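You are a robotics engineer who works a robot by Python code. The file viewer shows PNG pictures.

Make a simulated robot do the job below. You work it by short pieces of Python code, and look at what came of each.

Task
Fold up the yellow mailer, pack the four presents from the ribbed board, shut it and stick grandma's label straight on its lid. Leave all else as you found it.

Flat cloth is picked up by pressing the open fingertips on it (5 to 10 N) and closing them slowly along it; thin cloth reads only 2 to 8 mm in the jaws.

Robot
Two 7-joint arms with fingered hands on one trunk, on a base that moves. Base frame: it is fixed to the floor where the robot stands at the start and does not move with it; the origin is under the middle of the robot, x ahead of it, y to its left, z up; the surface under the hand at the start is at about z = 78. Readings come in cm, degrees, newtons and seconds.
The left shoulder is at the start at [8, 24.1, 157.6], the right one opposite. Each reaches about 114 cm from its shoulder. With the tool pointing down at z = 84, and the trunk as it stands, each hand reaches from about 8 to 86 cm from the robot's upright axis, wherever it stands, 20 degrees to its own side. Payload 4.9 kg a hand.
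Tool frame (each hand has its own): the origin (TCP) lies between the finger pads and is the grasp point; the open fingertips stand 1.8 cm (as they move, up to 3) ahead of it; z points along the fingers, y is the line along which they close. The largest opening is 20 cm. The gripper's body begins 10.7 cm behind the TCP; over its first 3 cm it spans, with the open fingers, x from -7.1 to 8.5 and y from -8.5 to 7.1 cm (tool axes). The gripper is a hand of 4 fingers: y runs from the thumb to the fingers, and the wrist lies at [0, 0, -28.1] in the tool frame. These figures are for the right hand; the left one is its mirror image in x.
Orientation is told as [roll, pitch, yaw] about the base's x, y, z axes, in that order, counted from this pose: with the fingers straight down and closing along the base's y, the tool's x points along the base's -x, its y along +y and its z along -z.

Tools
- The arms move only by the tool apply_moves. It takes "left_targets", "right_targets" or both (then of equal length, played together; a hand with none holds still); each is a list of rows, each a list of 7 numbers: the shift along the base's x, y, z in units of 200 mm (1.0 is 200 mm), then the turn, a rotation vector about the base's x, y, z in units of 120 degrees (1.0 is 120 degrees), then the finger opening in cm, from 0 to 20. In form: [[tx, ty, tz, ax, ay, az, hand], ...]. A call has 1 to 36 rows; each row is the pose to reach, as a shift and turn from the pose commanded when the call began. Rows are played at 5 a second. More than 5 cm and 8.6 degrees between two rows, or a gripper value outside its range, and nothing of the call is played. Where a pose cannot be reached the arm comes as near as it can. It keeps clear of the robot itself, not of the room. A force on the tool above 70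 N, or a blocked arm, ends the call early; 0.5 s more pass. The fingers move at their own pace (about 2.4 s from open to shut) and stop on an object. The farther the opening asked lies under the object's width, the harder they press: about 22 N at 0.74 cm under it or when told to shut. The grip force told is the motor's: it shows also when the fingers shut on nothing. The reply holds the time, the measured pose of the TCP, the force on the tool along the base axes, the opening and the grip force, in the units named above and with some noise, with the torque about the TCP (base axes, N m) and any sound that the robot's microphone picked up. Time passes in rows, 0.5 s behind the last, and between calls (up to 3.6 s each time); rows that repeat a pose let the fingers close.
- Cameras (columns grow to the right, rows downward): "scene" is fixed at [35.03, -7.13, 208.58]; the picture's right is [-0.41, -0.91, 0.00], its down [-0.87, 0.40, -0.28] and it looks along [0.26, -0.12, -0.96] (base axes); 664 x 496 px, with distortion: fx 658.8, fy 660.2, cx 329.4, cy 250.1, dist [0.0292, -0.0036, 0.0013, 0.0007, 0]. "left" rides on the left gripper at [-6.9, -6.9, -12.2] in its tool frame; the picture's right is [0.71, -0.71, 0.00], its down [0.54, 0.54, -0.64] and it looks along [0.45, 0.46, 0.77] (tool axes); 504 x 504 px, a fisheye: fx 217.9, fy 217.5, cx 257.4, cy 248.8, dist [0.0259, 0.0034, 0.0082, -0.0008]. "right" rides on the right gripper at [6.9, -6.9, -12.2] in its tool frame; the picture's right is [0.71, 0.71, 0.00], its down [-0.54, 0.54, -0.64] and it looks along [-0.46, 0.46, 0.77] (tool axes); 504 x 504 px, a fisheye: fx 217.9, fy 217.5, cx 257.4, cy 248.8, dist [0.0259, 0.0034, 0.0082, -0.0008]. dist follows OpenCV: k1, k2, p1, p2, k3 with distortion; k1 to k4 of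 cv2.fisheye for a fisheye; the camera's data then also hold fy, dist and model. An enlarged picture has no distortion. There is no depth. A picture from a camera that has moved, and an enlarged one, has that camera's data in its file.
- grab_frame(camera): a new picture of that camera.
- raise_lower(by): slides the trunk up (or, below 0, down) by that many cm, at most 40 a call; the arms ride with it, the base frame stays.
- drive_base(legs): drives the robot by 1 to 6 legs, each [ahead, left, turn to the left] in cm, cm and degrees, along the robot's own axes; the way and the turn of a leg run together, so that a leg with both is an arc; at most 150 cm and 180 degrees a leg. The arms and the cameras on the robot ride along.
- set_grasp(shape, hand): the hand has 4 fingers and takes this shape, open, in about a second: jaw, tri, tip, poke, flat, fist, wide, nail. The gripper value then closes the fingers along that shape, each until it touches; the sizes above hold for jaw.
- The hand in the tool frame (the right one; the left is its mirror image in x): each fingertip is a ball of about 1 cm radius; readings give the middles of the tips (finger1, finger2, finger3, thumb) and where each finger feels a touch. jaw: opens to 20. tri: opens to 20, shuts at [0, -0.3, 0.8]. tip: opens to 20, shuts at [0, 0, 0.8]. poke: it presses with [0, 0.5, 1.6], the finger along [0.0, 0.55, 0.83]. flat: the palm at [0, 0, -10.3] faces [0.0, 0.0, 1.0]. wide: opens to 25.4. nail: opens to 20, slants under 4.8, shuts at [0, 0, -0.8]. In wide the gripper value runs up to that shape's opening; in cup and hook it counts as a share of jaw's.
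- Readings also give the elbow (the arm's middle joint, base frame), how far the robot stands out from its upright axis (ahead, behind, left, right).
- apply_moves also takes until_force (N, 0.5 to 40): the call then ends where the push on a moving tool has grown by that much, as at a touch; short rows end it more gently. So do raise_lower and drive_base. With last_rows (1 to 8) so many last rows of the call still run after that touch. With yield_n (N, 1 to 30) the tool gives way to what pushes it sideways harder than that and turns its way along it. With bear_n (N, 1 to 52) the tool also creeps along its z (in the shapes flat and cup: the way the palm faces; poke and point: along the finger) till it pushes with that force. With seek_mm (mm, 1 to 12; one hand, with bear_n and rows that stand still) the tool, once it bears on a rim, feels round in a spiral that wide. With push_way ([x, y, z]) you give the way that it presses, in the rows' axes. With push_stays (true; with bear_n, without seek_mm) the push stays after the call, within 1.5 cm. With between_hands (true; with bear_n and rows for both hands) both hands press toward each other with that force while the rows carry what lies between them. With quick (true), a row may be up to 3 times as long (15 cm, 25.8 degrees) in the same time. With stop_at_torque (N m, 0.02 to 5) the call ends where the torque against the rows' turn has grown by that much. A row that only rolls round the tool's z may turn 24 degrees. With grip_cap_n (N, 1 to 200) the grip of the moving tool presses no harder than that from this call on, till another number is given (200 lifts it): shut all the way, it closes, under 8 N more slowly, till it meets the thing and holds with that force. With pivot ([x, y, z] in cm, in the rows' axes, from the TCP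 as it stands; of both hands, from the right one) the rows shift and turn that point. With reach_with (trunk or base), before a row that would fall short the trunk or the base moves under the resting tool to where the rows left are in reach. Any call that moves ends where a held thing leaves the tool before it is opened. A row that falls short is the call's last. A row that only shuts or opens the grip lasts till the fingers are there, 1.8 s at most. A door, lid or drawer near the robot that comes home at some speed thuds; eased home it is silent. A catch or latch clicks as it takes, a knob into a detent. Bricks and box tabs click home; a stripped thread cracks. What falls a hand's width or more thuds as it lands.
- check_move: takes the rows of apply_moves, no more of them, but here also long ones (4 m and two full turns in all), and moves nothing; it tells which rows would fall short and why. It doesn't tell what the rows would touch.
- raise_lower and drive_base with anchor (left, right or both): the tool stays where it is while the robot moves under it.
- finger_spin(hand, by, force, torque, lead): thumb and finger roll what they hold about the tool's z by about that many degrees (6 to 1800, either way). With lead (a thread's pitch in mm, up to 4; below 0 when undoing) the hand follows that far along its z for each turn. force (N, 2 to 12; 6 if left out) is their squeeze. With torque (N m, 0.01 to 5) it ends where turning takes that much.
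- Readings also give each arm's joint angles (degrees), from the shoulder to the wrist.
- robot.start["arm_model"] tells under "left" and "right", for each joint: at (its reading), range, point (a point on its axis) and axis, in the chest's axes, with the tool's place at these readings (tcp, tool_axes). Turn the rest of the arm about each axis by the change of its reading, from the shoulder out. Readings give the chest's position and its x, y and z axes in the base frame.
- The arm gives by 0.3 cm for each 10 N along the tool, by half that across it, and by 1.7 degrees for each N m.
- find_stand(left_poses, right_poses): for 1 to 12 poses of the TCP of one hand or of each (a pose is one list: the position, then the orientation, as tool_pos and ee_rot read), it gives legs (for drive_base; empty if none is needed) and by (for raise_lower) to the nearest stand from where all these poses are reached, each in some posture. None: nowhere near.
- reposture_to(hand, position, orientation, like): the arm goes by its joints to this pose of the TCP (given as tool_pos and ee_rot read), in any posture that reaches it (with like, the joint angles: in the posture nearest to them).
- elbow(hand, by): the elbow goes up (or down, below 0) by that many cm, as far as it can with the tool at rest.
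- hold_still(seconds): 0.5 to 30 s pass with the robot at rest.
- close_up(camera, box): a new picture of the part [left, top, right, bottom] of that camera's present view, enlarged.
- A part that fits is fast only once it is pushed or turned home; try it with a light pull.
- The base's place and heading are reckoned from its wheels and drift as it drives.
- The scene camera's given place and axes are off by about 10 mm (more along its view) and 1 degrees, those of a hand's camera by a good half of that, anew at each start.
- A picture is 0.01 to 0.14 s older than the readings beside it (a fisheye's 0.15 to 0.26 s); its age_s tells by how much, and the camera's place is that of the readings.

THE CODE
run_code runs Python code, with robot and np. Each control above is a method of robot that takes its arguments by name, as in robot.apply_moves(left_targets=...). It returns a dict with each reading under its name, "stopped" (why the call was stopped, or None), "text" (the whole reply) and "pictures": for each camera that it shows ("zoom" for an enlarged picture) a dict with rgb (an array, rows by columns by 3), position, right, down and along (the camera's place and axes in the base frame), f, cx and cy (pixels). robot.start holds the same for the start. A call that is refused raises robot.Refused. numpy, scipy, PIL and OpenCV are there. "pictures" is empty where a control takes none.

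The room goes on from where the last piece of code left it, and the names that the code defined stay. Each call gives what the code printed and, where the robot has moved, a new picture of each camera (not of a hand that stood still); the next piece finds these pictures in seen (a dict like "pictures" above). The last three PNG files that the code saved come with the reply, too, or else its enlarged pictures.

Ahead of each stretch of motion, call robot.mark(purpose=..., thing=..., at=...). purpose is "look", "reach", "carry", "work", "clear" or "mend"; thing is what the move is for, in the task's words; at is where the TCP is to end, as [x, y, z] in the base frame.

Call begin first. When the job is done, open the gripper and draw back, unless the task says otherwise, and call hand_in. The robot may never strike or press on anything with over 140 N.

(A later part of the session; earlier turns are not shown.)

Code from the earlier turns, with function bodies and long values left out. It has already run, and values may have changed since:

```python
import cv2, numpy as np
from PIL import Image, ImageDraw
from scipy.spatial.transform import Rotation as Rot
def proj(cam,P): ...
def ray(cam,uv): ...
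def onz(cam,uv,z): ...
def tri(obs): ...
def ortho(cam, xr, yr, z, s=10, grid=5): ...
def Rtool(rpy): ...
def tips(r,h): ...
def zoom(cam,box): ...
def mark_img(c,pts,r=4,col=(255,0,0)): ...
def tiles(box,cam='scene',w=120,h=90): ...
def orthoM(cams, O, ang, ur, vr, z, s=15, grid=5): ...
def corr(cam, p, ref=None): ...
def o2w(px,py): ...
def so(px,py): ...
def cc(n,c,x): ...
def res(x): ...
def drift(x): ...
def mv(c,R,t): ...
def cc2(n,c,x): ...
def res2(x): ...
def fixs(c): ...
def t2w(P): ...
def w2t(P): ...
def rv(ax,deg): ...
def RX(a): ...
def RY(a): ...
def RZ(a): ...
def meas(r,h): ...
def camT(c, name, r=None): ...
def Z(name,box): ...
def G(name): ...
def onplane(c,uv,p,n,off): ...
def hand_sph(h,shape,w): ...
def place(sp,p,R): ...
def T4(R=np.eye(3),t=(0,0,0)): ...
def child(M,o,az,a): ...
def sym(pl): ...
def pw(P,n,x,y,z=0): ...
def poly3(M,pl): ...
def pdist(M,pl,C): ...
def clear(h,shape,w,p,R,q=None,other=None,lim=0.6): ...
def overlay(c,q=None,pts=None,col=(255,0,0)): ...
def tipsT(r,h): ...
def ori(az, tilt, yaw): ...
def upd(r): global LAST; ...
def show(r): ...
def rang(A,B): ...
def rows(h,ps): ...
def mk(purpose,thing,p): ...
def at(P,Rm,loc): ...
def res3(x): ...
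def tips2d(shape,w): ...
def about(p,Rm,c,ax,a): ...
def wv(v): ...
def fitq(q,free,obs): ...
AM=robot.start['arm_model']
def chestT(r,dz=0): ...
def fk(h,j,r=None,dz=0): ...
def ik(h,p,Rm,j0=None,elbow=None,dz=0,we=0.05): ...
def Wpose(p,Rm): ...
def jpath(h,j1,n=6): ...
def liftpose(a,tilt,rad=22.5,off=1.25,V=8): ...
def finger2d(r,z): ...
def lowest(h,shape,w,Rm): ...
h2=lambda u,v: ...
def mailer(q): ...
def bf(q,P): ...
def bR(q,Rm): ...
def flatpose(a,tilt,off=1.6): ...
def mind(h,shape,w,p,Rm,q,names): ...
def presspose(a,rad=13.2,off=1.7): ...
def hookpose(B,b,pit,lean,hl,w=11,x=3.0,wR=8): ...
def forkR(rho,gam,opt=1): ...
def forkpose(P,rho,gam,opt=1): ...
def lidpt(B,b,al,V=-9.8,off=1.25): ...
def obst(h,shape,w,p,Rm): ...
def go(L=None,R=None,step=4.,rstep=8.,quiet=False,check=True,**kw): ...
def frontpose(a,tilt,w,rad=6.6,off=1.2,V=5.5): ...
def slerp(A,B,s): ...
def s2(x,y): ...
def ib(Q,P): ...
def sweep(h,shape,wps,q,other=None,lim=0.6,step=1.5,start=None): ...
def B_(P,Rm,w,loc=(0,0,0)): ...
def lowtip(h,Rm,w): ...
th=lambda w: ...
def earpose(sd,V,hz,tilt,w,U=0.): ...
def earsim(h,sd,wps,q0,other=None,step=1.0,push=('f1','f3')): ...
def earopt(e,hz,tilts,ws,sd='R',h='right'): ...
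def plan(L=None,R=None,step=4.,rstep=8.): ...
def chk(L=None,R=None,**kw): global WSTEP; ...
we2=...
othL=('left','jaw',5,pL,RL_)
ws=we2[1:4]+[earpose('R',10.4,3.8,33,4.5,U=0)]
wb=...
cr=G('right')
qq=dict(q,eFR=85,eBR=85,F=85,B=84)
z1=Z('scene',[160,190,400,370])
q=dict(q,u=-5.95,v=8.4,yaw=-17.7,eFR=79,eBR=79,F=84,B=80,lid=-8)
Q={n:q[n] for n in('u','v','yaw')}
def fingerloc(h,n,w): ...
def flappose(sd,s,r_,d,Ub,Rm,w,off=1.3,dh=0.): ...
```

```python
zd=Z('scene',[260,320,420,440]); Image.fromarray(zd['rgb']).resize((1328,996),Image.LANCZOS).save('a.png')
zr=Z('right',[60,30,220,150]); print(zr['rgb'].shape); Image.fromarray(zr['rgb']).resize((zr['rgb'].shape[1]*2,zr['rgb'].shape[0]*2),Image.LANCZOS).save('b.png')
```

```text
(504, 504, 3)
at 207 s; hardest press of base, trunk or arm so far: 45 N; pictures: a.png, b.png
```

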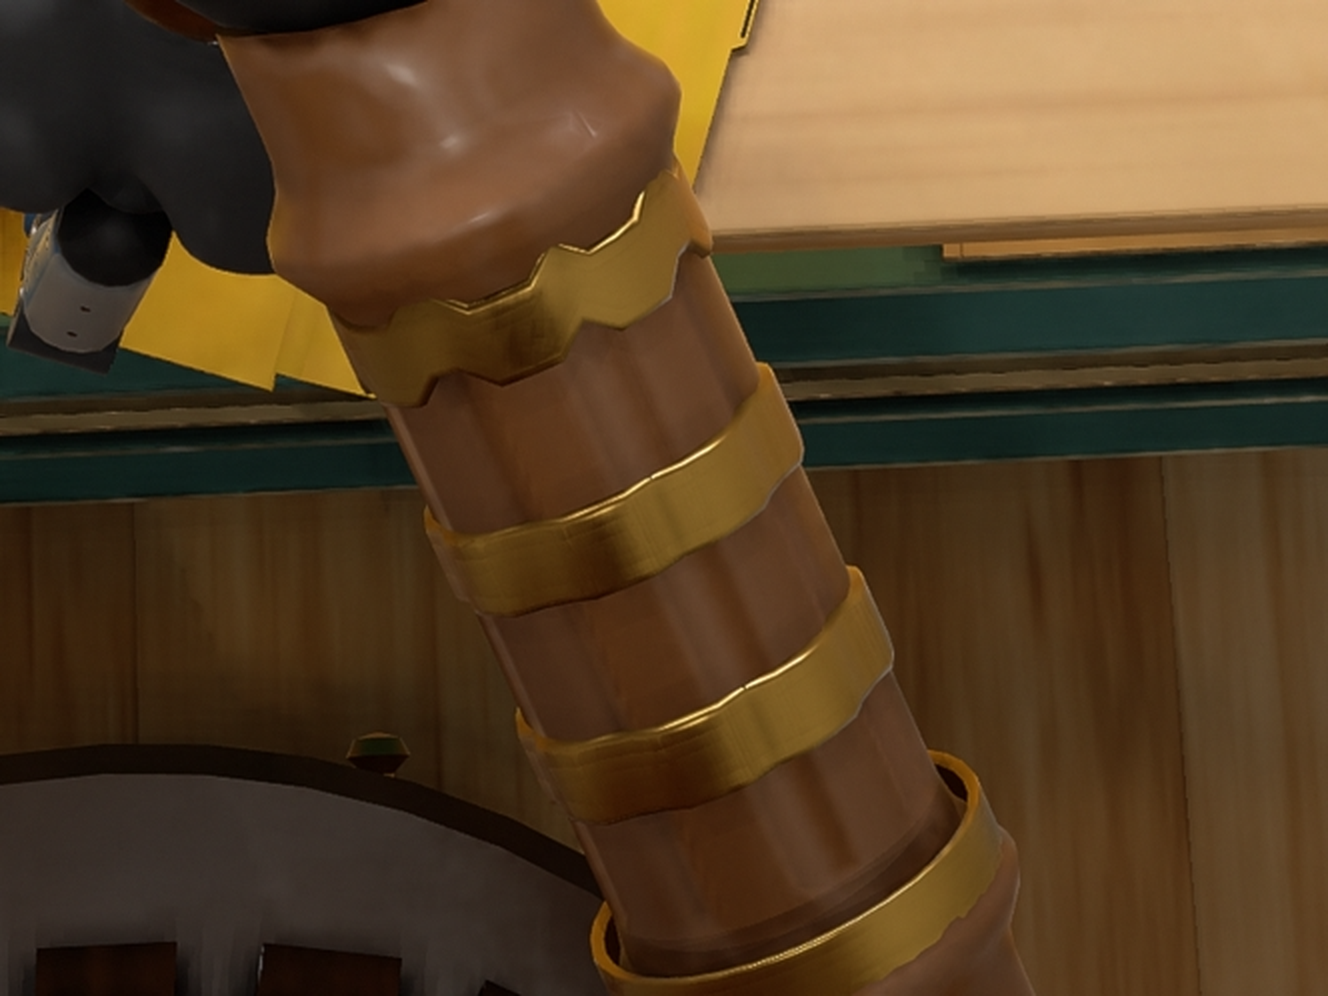

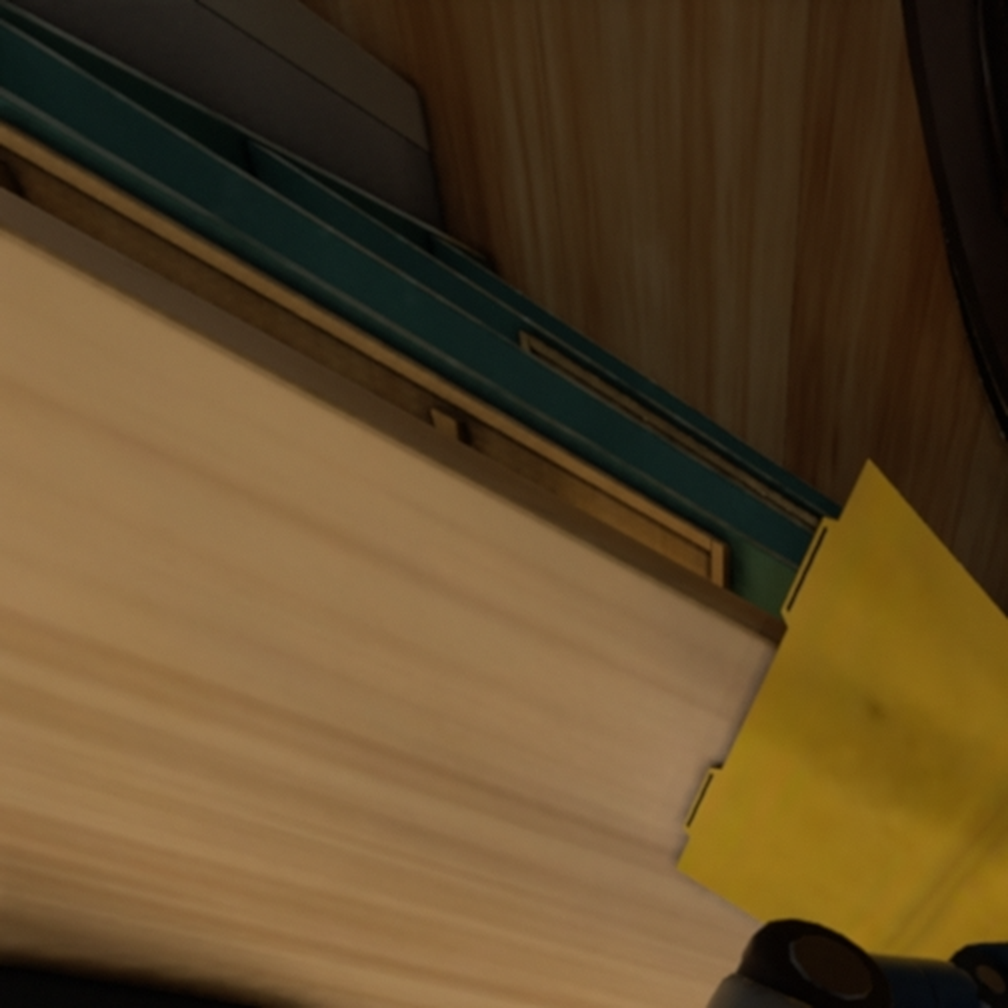

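```python
print(tri([(zd,h2(945,259)),(zr,h2(727,540))]))
def lineUh(o):
    A=[];b=[]
    for c,uv in o:
        d=ray(c,uv); P=np.array(c['position']); A.append([d[2],-d[0]]); b.append(d[2]*P[0]-d[0]*P[2])
    return np.linalg.lstsq(np.array(A),np.array(b),rcond=None)[0]
print('front outer',lineUh([(zd,h2(900,349)),(zr,h2(400,268))]),'front inner',lineUh([(zd,h2(900,287)),(zr,h2(400,328))]))
print(onz(zd,h2(900,225),0),onz(zd,h2(900,245),0))
```

```text
(array([-14.8 , -25.81, -20.77]), array([0.04, 0.04]))
front outer [-21.35  14.8 ] front inner [-15.32 -21.96]
[-16.7  -23.18   0.  ] [-17.17 -23.15   0.  ]
at 207 s; hardest press of base, trunk or arm so far: 45 N; pictures: none, as the robot has not moved
```

```python
def flapsim(sd,spec,q0,other=None,n=4,lim=.9):
    h='right' if sd=='R' else 'left'; W=[flappose(sd,*x) for x in spec]
    for i in range(len(spec)-1):
        best={}
        for j in range(1,n+1):
            t=j/n; a,b=W[i],W[i+1]; p=a[0]*(1-t)+b[0]*t; Rm=Rot.from_rotvec(Rot.from_matrix(b[1]@a[1].T).as_rotvec()*t).as_matrix()@a[1]; w=a[2]*(1-t)+b[2]*t
            qq=dict(q0,**{'s'+sd:spec[i][0]*(1-t)+spec[i+1][0]*t,'r'+sd:spec[i][1]*(1-t)+spec[i+1][1]*t})
            for s in clear(h,'jaw',w,p,Rm,qq,other,lim):
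                key=s.split()[0].split('/'); key=key[0]+key[-1][:2]; v=float(s.split()[-1])
                if key not in best or v<best[key][0]: best[key]=(v,s)
        print(spec[i+1][:4],np.round(W[i+1][0],1),[b[1] for b in best.values()])
    return W
specR=[(0,0,8.4,-10,ori(32,48,30),9,1.3,-.4),(0,0,6.2,-6.4,ori(32,48,30),9,1.3,-.3),(7,7,5.7,-5.2,ori(32,48,28),9),(25,18,5.5,-4.8,ori(34,48,20),9),(45,26,5.4,-4.6,ori(38,48,10),9),(66,33,5.3,-4.6,ori(45,47,0),8.5),(88,42,5.2,-4.4,ori(56,46,-14),7.5),(90,60,5,-3.8,ori(74,42,-31),6.5),(90,80,4.2,-2.8,ori(90,36,-45),6)]
W=flapsim('R',specR,q,othL)
for x in W[::2]: print(ik('right',*x[:2]))
```

```text
(0, 0, 6.2, -6.4) [-17.2 -14.8   3.1] ['iR/f12 -0.5']
(7, 7, 5.7, -5.2) [-15.9 -15.    5.9] ['iR/f12 -1.0']
(25, 18, 5.5, -4.8) [-14.9 -14.3  11.1] ['iR/f12 -0.9']
(45, 26, 5.4, -4.6) [-13.4 -11.9  15. ] ['iR/f12 -0.1']
(66, 33, 5.3, -4.6) [-11.8  -7.9  16.6] ['iR/f1tip 0.1']
(88, 42, 5.2, -4.4) [-10.   -3.   15.1] ['iR/f1tip 0.0']
(90, 60, 5, -3.8) [-9.4 -1.8 12. ] ['iR/f1tip 0.2', 'sR/thtip -0.2', 'tR/thtip -0.3', 'iR/thtip -0.2', 'eFR/thtip 0.5', 'iR/f3tip 0.9']
(90, 80, 4.2, -2.8) [-9.2 -1.9  9.4] ['eFR/th2 -0.9', 'sR/f3tip -0.9', 'sR/thtip -0.8', 'tR/f3tip -0.9', 'tR/thtip -0.6', 'iR/f1tip 0.2', 'iR/f3tip -0.5', 'iR/thtip -0.2', 'eBR/f32 -1.1', 'iR/f2tip 0.2']
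(array([-27.94, -48.95,  -0.59, 119.52, -25.09, -25.73, -55.87]), np.float64(0.0003757616554032563), array([-74.59, -38.9 ,  39.3 ]))
(array([-32.26, -43.88,   3.11, 122.5 , -18.38, -33.63, -58.17]), np.float64(0.00030444933393335757), array([-70.74, -39.56,  36.71]))
(array([-26.25, -41.21,   2.43, 134.44,  -2.68, -45.61, -56.09]), np.float64(0.0002612775024897117), array([-70.72, -36.23,  35.44]))
(array([-16.49, -29.31,  -3.71, 130.01,  14.25, -57.57, -42.11]), np.float64(0.00019278455206037754), array([-64.76, -29.35,  30.81]))
(array([ -9.66, -15.05,  -1.6 , 116.84,  30.83, -83.74, -14.52]), np.float64(8.63995556301546e-05), array([-54.66, -25.58,  27.6 ]))
at 207 s; hardest press of base, trunk or arm so far: 45 N; pictures: none, as the robot has not moved
```

```python
specR=[(0,0,8.4,-10,ori(32,48,30),9,1.3,-.4),(0,0,6.2,-6.4,ori(32,48,30),9,1.3,-.3),(7,7,5.7,-5.2,ori(32,48,28),9,1.3,-.4),(25,18,5.5,-4.8,ori(34,48,20),8.5,1.3,-.3),(45,26,5.4,-4.6,ori(38,46,10),7.5),(66,33,5.3,-4.6,ori(42,43,-2),7.5),(88,42,5.2,-4.4,ori(48,37,-18),7.5),(90,64,5,-3.9,ori(65,27,-35),7.5),(90,85,4.3,-3.4,ori(90,20,-45),7.5)]
W=flapsim('R',specR,q,othL)
def vpose(sd,tau,ho,w,Vo=13.62,U=0.):
    s=1 if sd=='L' else -1; Rm=ori(-90*s,tau,-45 if sd=='R' else -135); S=(w/2+1)*2**.5; t=np.radians(tau)
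    return B_([U,s*(Vo-S/2*np.cos(t)),ho+S/2*np.sin(t)],Rm,w,(0,0,.8))
def vsim(sd,wps,q0,other=None,lim=.9):
    h='right' if sd=='R' else 'left'; qq=dict(q0,**{'s'+sd:90,'r'+sd:50,'eF'+sd:90,'eB'+sd:90})
    for p,Rm,w in wps:
        while mind(h,'jaw',w,p,Rm,qq,['i'+sd])<0.2 or True:
            sp,nm=hand_sph(h,'jaw',w); C,r=place(sp,p,Rm); c=C[nm.index('f1tip')]; M=mailer(qq)['i'+sd][0]; L=(c-M[:3,3])@M[:3,:3]
            if L[2]<-1.3 or qq['r'+sd]>185: break
            qq['r'+sd]+=1
        print(np.round(ib(Q,p),1),'r',qq['r'+sd],'d',L[0].round(1),clear(h,'jaw',w,p,Rm,qq,other,lim))
wv_=[vpose('R',20,7.3,7.5),vpose('R',14,6.2,7.5),vpose('R',6,4.6,7.5),vpose('R',0,3.2,7.5),vpose('R',0,3.2,4.5),vpose('R',0,3.2,2.4)]
vsim('R',[W[-1]]+wv_,q,othL)
```

```text
(0, 0, 6.2, -6.4) [-17.2 -14.8   3.1] ['iR/f12 -0.5']
(7, 7, 5.7, -5.2) [-15.9 -15.    5.5] ['iR/f12 -0.7']
(25, 18, 5.5, -4.8) [-15.  -14.3  10.6] ['iR/f12 -0.5']
(45, 26, 5.4, -4.6) [-13.8 -11.7  14.4] ['iR/f12 0.1']
(66, 33, 5.3, -4.6) [-12.1  -7.7  16.3] ['iR/f1tip 0.1']
(88, 42, 5.2, -4.4) [-10.1  -3.   15.2] ['iR/f1tip 0.1']
(90, 64, 5, -3.9) [-9.4 -2.1 12.2] ['iR/f1tip 0.2']
(90, 85, 4.3, -3.4) [-9.4 -2.2  9.7] ['eFR/thtip -0.1', 'iR/f1tip 0.2', 'eBR/f3tip -0.3', 'sR/thtip 0.6', 'tR/f3tip 0.6', 'tR/thtip 0.6', 'sR/f3tip 0.6', 'iR/f2tip 0.2', 'iR/f3tip 0.9']
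[ -0.  -11.1   9.7] r 85 d 4.3 ['eFR/thtip 0.9', 'eBR/f3tip 0.9', 'sR/f3tip 0.6', 'sR/thtip 0.6', 'tR/f3tip 0.6', 'tR/thtip 0.6', 'iR/f1tip 0.2', 'iR/f2tip 0.2']
[  0.  -10.7   9.2] r 92 d 4.5 ['eFR/thtip 0.5', 'eBR/f3tip 0.5', 'sR/f3tip 0.2', 'sR/thtip 0.2', 'tR/f3tip 0.4', 'tR/thtip 0.4', 'iR/f1tip 0.3', 'iR/f2tip 0.3']
[ -0.  -10.6   7.8] r 112 d 4.5 ['eFR/thtip 0.5', 'eBR/f3tip 0.5', 'sR/f3tip 0.2', 'sR/thtip 0.2', 'tR/f32 0.8', 'tR/th2 0.8', 'iR/f1tip 0.2', 'iR/f2tip 0.2']
[  0.  -10.4   5.7] r 135 d 5.4 ['eFR/thtip 0.5', 'eBR/f3tip 0.5', 'sR/f3tip 0.2', 'sR/thtip 0.2', 'iR/f1tip 0.2', 'iR/f2tip 0.2']
[  0.  -10.3   4. ] r 147 d 6.8 ['eFR/thtip 0.5', 'eBR/f3tip 0.5', 'sR/f3tip 0.2', 'sR/thtip 0.2', 'iR/f1tip 0.2', 'iR/f2tip 0.2']
[  0.  -11.3   4. ] r 165 d 5.4 ['eFR/thtip 0.5', 'eBR/f3tip 0.5', 'sR/f3tip 0.2', 'sR/thtip 0.2', 'iR/f1tip 0.2', 'iR/f2tip 0.2']
[  0.  -12.1   4. ] r 182 d 4.7 ['eFR/f1tip 0.5', 'eFR/thtip 0.5', 'eBR/f2tip 0.5', 'eBR/f3tip 0.5', 'sR/f1tip 0.7', 'sR/f2tip 0.7', 'sR/f3tip 0.2', 'sR/thtip 0.2', 'iR/f1tip 0.3', 'iR/f2tip 0.3', 'iR/f3tip 0.7', 'iR/thtip 0.7']
at 207 s; hardest press of base, trunk or arm so far: 45 N; pictures: none, as the robot has not moved
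```

```python
pre=[flappose('R',0,0,6.5,-10,ori(36,42,25),9,1.3,6.5),flappose('R',0,0,8.4,-10.2,ori(32,48,30),9,1.3,2.2),W[0]]
sweep('right','jaw',pre,q,othL,lim=1.2); chk(R=pre+W[1:]+wv_[:4])
mk('reach','yellow mailer (right flap)',W[1][0])
r=go(R=pre+[W[1]],step=[3,2.2,1.4,1.5],grip_cap_n=200)
print(ib(Q,tipsT(r,'right')))
mk('work','yellow mailer (right flap)',W[3][0])
r=go(R=W[2:4],step=[1,1.5],until_force=10)
cr=G('right'); qq=dict(q,sR=25,rR=18); overlay(cr,qq).resize((1008,1008),Image.LANCZOS).save('b.png')
z1=Z('scene',[160,190,400,370]); overlay(z1,qq).resize((1328,996),Image.LANCZOS).save('a.png')
```

```text
0 [-20.1 -14.5   9.5] 9 []
1 [-21.5 -15.7   5.6] 9 []
2 [-21.3 -15.8   3. ] 9 []
every row is in reach
t 210.3 stopped: None trunk 149.77
left jaw p [-3.09 15.89  3.04] z [-0.09 -0.31 -0.95] y [ 0.48 -0.85  0.23] F [-3.45  1.64 34.7 ] w 4.95 g 0.1 
    j [-36.8, 1.1, 38.2, 98.2, 17.7, -104.3, -59.9] elbow [-41.89  23.47  27.23]
right jaw p [-17.07 -14.57   3.02] z [ 0.72  0.18 -0.67] y [-0.22  0.97  0.03] F [-0.09  0.5  -0.3 ] w 9.11 g 0.1 
    j [-27.2, -43.9, 0.2, 118.7, -19.7, -29.2, -61.9] elbow [-71.92 -37.06  36.47]
  > left_still pressing with: 35
  > left_touch: [-, -, [3.28, -0.46, 1.91], [0.56, -3.54, 1.89]]
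  > right joints allow a turn about the tool's z of: [100.0, -180.0]
  > hardest press of base, trunk or arm so far: 45 N
[[ -6.31 -26.71  -1.6 ]
 [ -5.91 -20.21   2.69]
 [  0.02 -23.26   6.45]
 [ -0.3  -29.71   2.33]]
t 213.9 stopped: None trunk 149.77
left jaw p [-3.21 15.85  2.91] z [-0.09 -0.31 -0.95] y [ 0.48 -0.85  0.23] F [-3.78  1.94 34.5 ] w 4.96 g 0.1 
    j [-36.8, 1.2, 38.2, 98.1, 17.6, -104.4, -60.0] elbow [-41.89  23.47  27.23]
right jaw p [-15.02 -14.35  10.44] z [ 0.71  0.21 -0.67] y [-0.12  0.98  0.18] F [ 0.5   0.09 -0.9 ] w 8.56 g 0.1 
    j [-29.2, -44.5, 3.3, 129.5, -10.2, -38.5, -59.4] elbow [-71.12 -38.17  36.78]
  > left_still pressing with: 35
  > left_touch: [-, -, [3.29, -0.51, 1.86], [0.56, -3.47, 1.9]]
  > right_touch: [[4.6, 0.46, 0.48], -, -, -]
  > right joints allow a turn about the tool's z of: [90.0, -190.0]
  > hardest press of base, trunk or arm so far: 45 N
at 214 s; hardest press of base, trunk or arm so far: 45 N; pictures: scene, right, b.png, a.png
```

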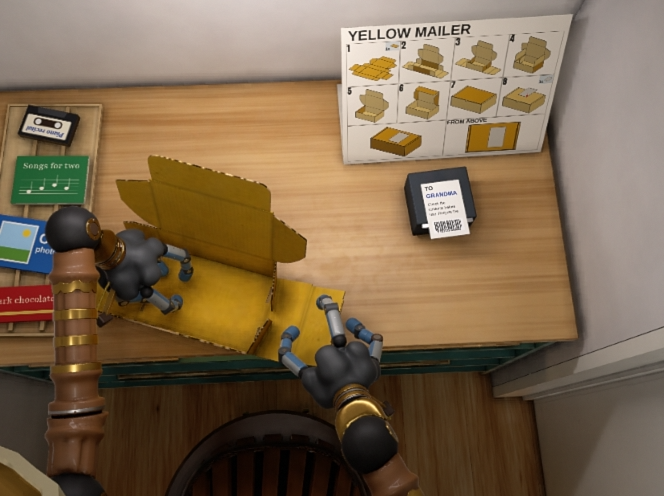

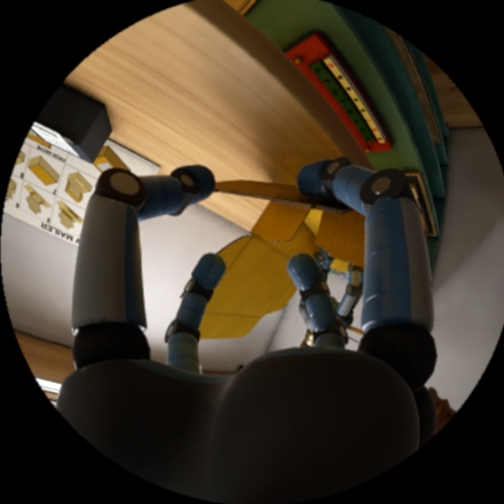

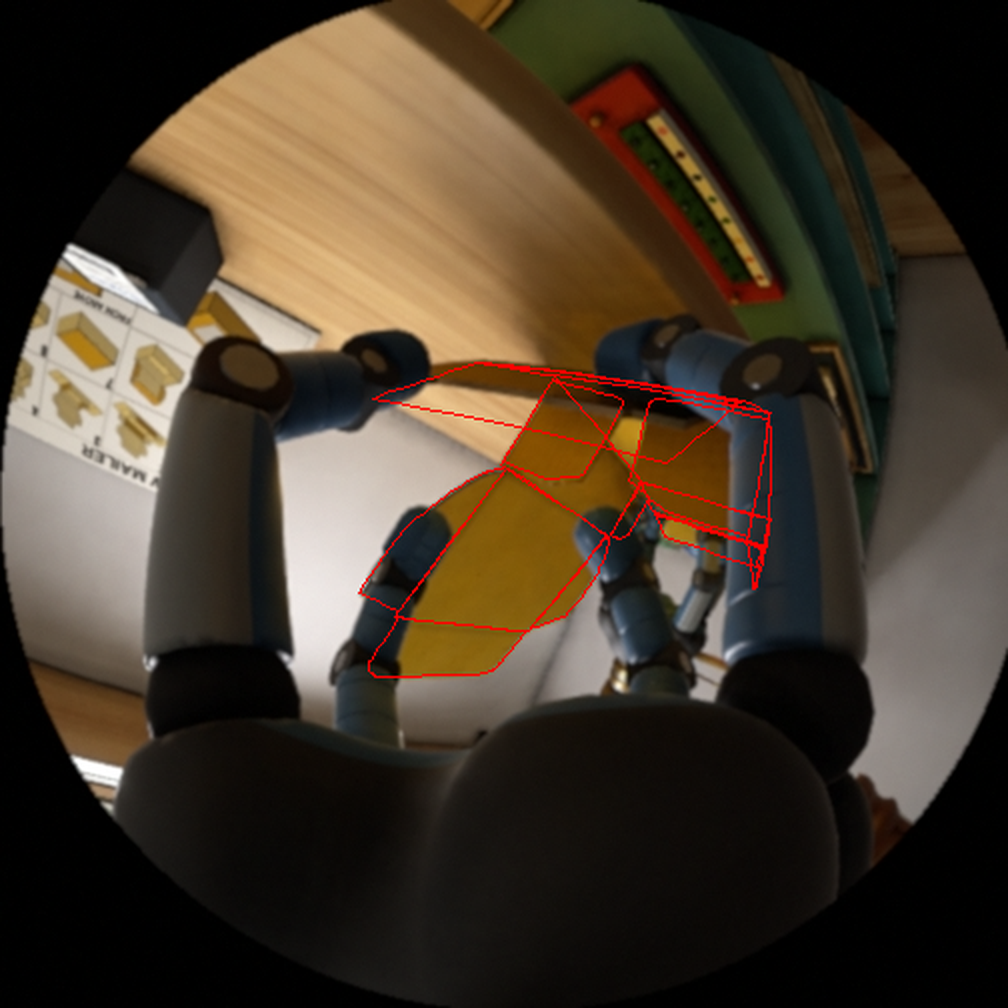

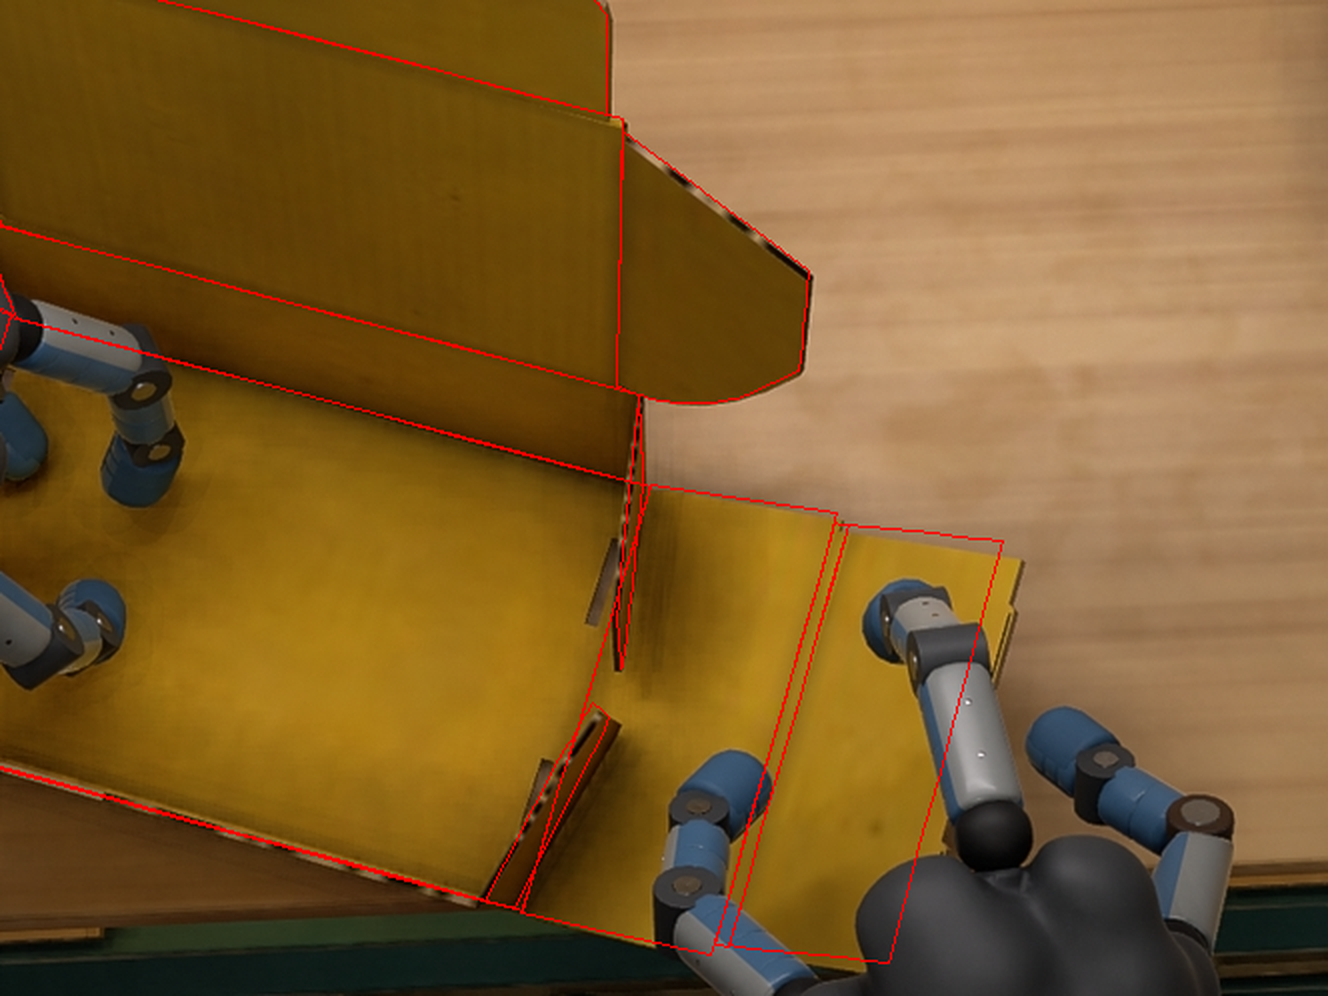

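```python
mk('work','yellow mailer (right flap)',W[6][0])
r=go(R=W[4:7],step=1.3,until_force=10)
print(r['right_fingertips'])
cr=G('right'); qq=dict(q,sR=88,rR=42,eFR=88,eBR=88); overlay(cr,qq).resize((1008,1008),Image.LANCZOS).save('b.png')
z1=Z('scene',[160,190,400,370]); overlay(z1,qq).resize((1328,996),Image.LANCZOS).save('a.png')
cl=Z('left',[0,100,200,300]); overlay(cl,qq).resize((1008,1008),Image.LANCZOS).save('c.png')
```

```text
t 220.4 stopped: None trunk 149.76
left jaw p [-3.19 15.84  2.92] z [-0.09 -0.31 -0.95] y [ 0.48 -0.85  0.23] F [-3.25  1.4  35.  ] w 4.99 g 0.1 
    j [-36.8, 1.2, 38.2, 98.2, 17.7, -104.4, -59.9] elbow [-41.89  23.47  27.23]
right jaw p [-9.98 -3.05 15.25] z [ 0.53  0.3  -0.8 ] y [0.42 0.72 0.55] F [-1.53 -2.11  0.1 ] w 7.49 g 0.0 
    j [-17.2, -25.5, -8.9, 132.1, -0.4, -69.9, -30.3] elbow [-61.58 -28.36  29.65]
  > left_still pressing with: 35
  > left_touch: [-, -, [3.32, -0.6, 1.89], [0.57, -3.51, 1.92]]
  > right_touch: [[4.51, 0.51, 1.8], -, -, -]
  > right joints allow a turn about the tool's z of: [60.0, -200.0]
  > hardest press of base, trunk or arm so far: 45 N
[[4.73, -0.04, 0.77], [-0.04, 4.74, 0.76], [-4.7, -0.02, 0.8], [0.02, -4.76, 0.77]]
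at 220 s; hardest press of base, trunk or arm so far: 45 N; pictures: scene, right, b.png, a.png, c.png
```

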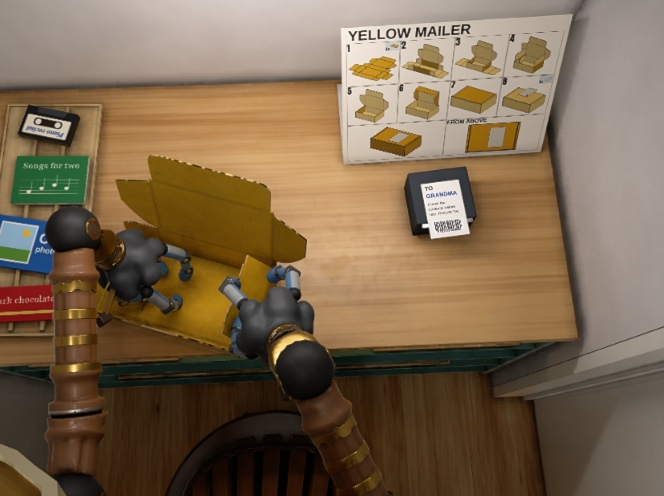

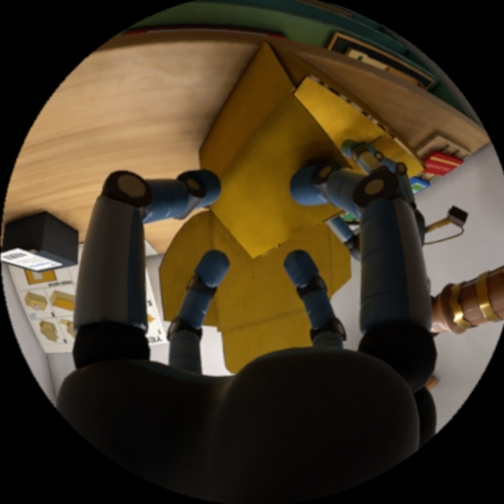

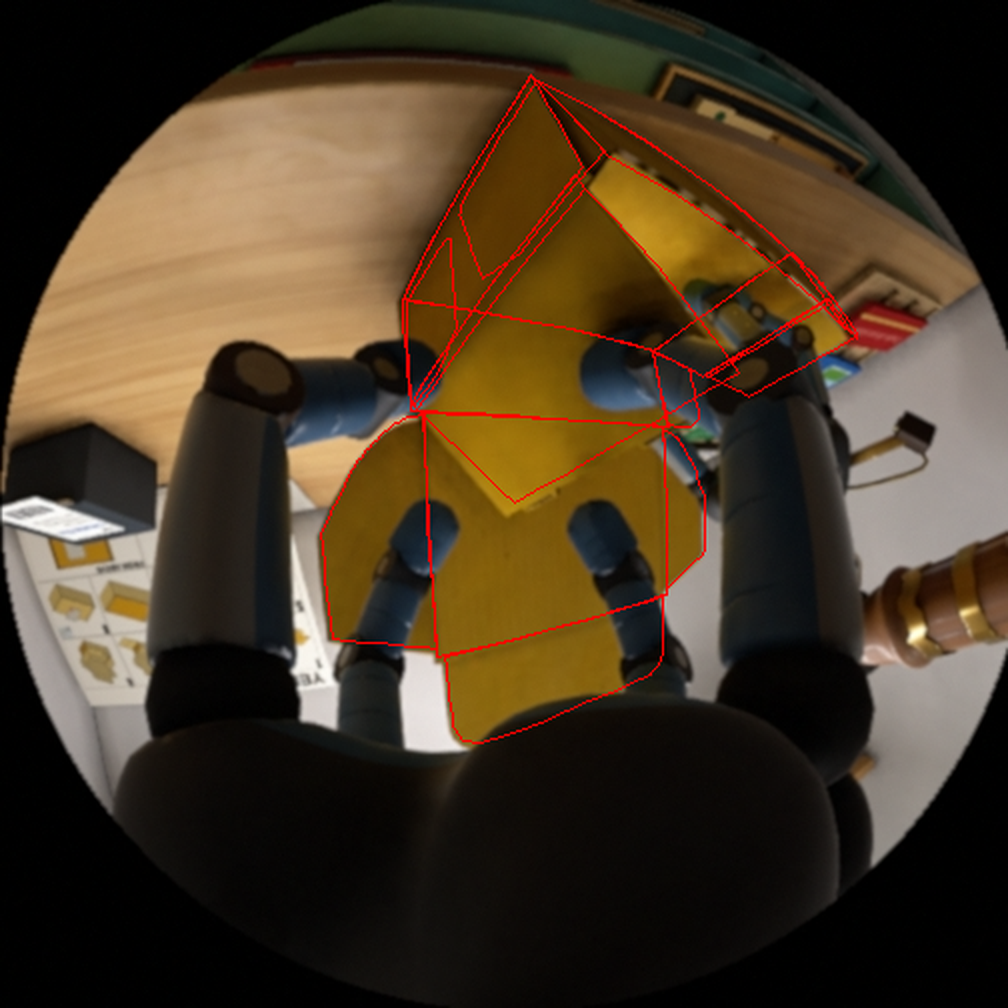

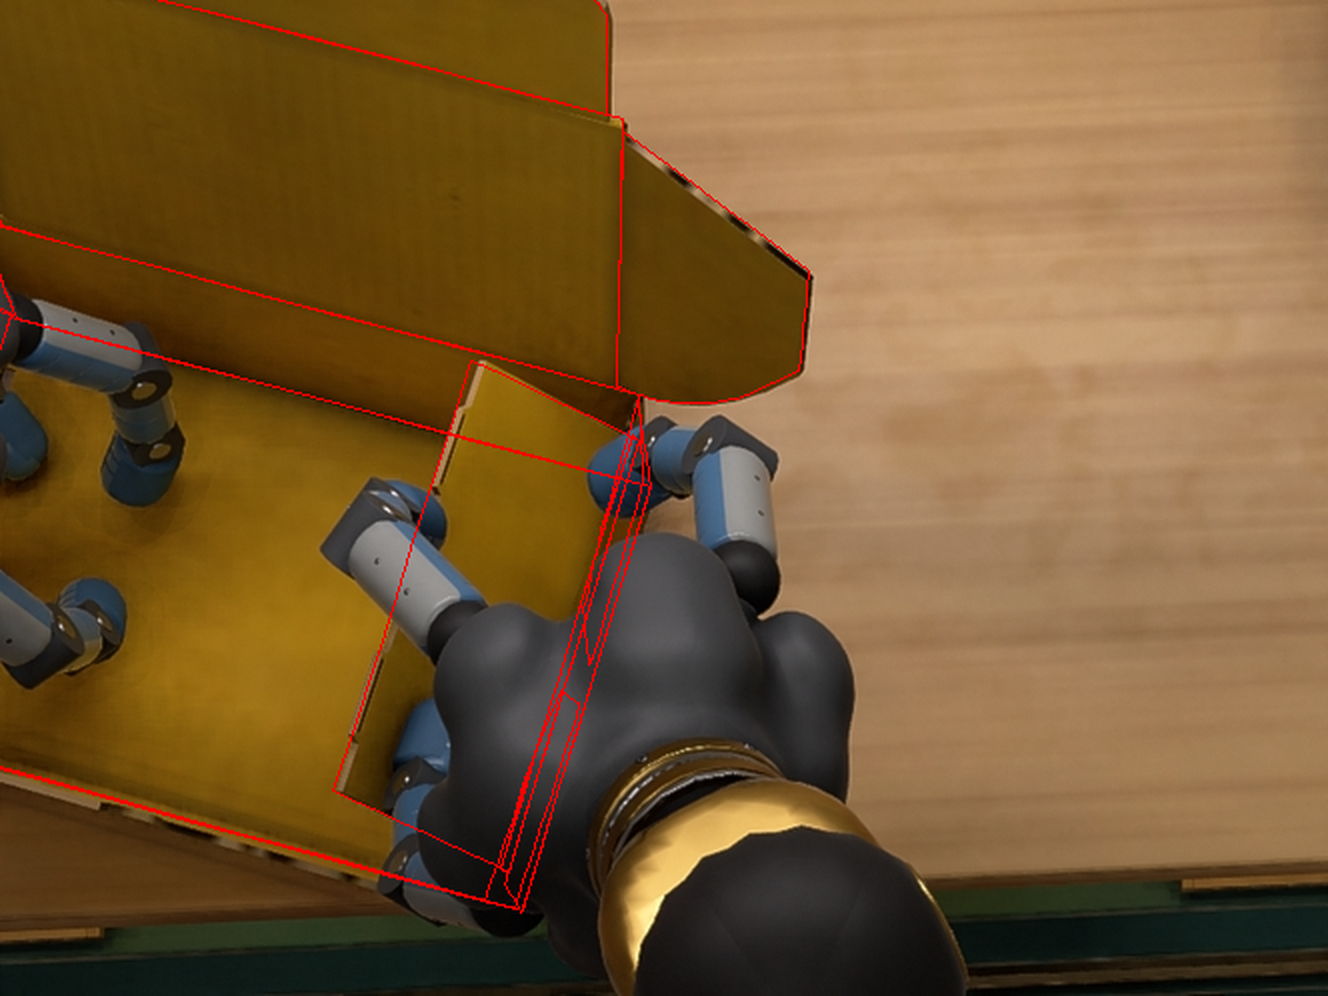

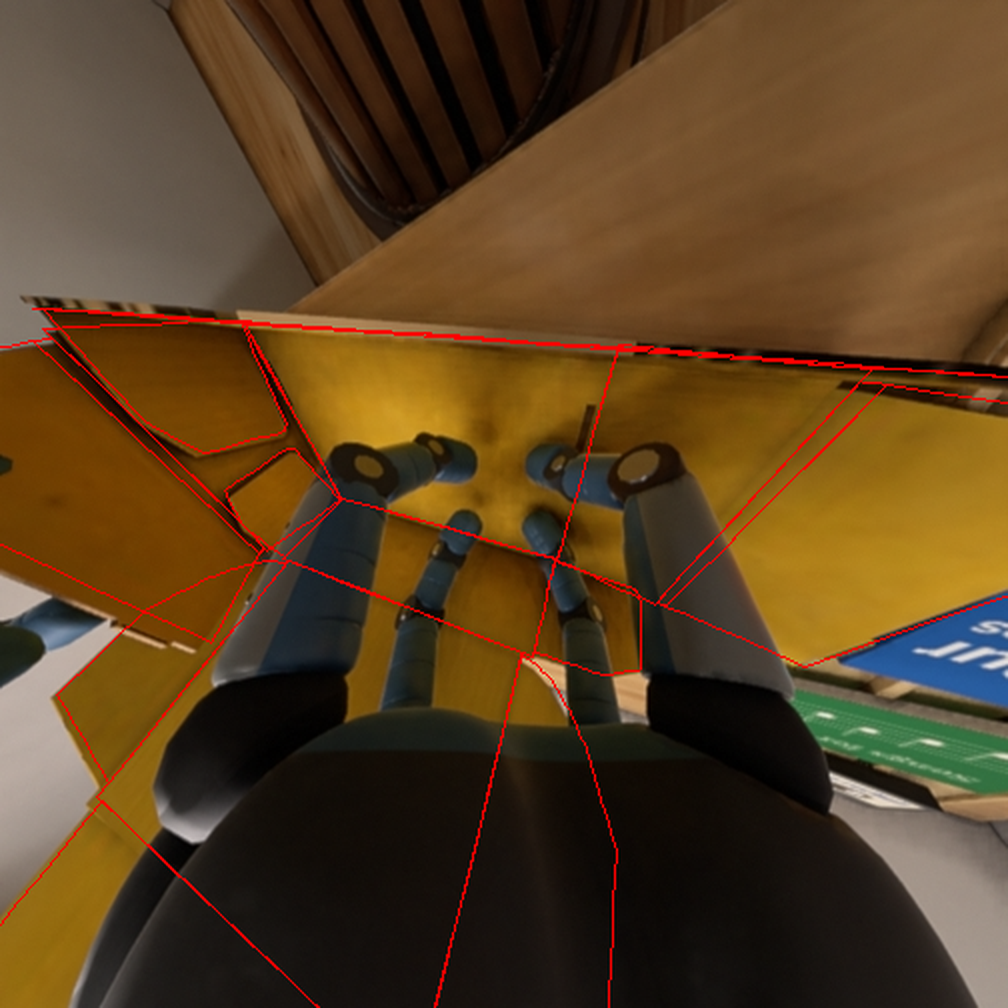

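```python
mk('work','yellow mailer (right inner panel)',wv_[1][0])
r=go(R=W[7:9]+wv_[:2],step=[1,1,.7,.7],until_force=16)
print(r['right_fingertips'])
cr=G('right'); qq=dict(q,sR=90,rR=112,eFR=90,eBR=90); overlay(cr,qq).resize((1008,1008),Image.LANCZOS).save('b.png')
z1=Z('scene',[160,190,400,370]); overlay(z1,qq).resize((1328,996),Image.LANCZOS).save('a.png')
cl=Z('left',[0,120,140,260]); overlay(cl,qq).resize((1008,1008),Image.LANCZOS).save('c.png')
```

```text
t 224.1 stopped: None trunk 149.81
left jaw p [-3.17 15.84  2.91] z [-0.09 -0.31 -0.95] y [ 0.48 -0.85  0.23] F [-4.73  0.27 34.9 ] w 5.04 g 0.0 
    j [-36.8, 1.1, 38.2, 98.2, 17.7, -104.4, -59.8] elbow [-41.89  23.47  27.23]
right jaw p [-9.31 -1.78  8.01] z [ 0.07  0.24 -0.97] y [0.88 0.44 0.17] F [-0.21 -0.3   2.3 ] w 7.55 g 0.1 
    j [-10.5, -7.6, -12.3, 114.6, 9.4, -97.9, -2.4] elbow [-48.83 -23.7   26.97]
  > left_still pressing with: 35
  > left_touch: [-, -, [3.27, -0.61, 1.89], [0.66, -3.41, 1.8]]
  > right_touch: [[4.63, -0.5, 1.92], [-0.62, 4.55, 1.88], -, -]
  > right joints allow a turn about the tool's z of: [180.0, -170.0]
  > hardest press of base, trunk or arm so far: 45 N
[[4.69, 0.21, 0.79], [-0.04, 4.74, 0.76], [-4.7, -0.02, 0.8], [0.02, -4.76, 0.77]]
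at 224 s; hardest press of base, trunk or arm so far: 45 N; pictures: scene, right, b.png, a.png, c.png
```

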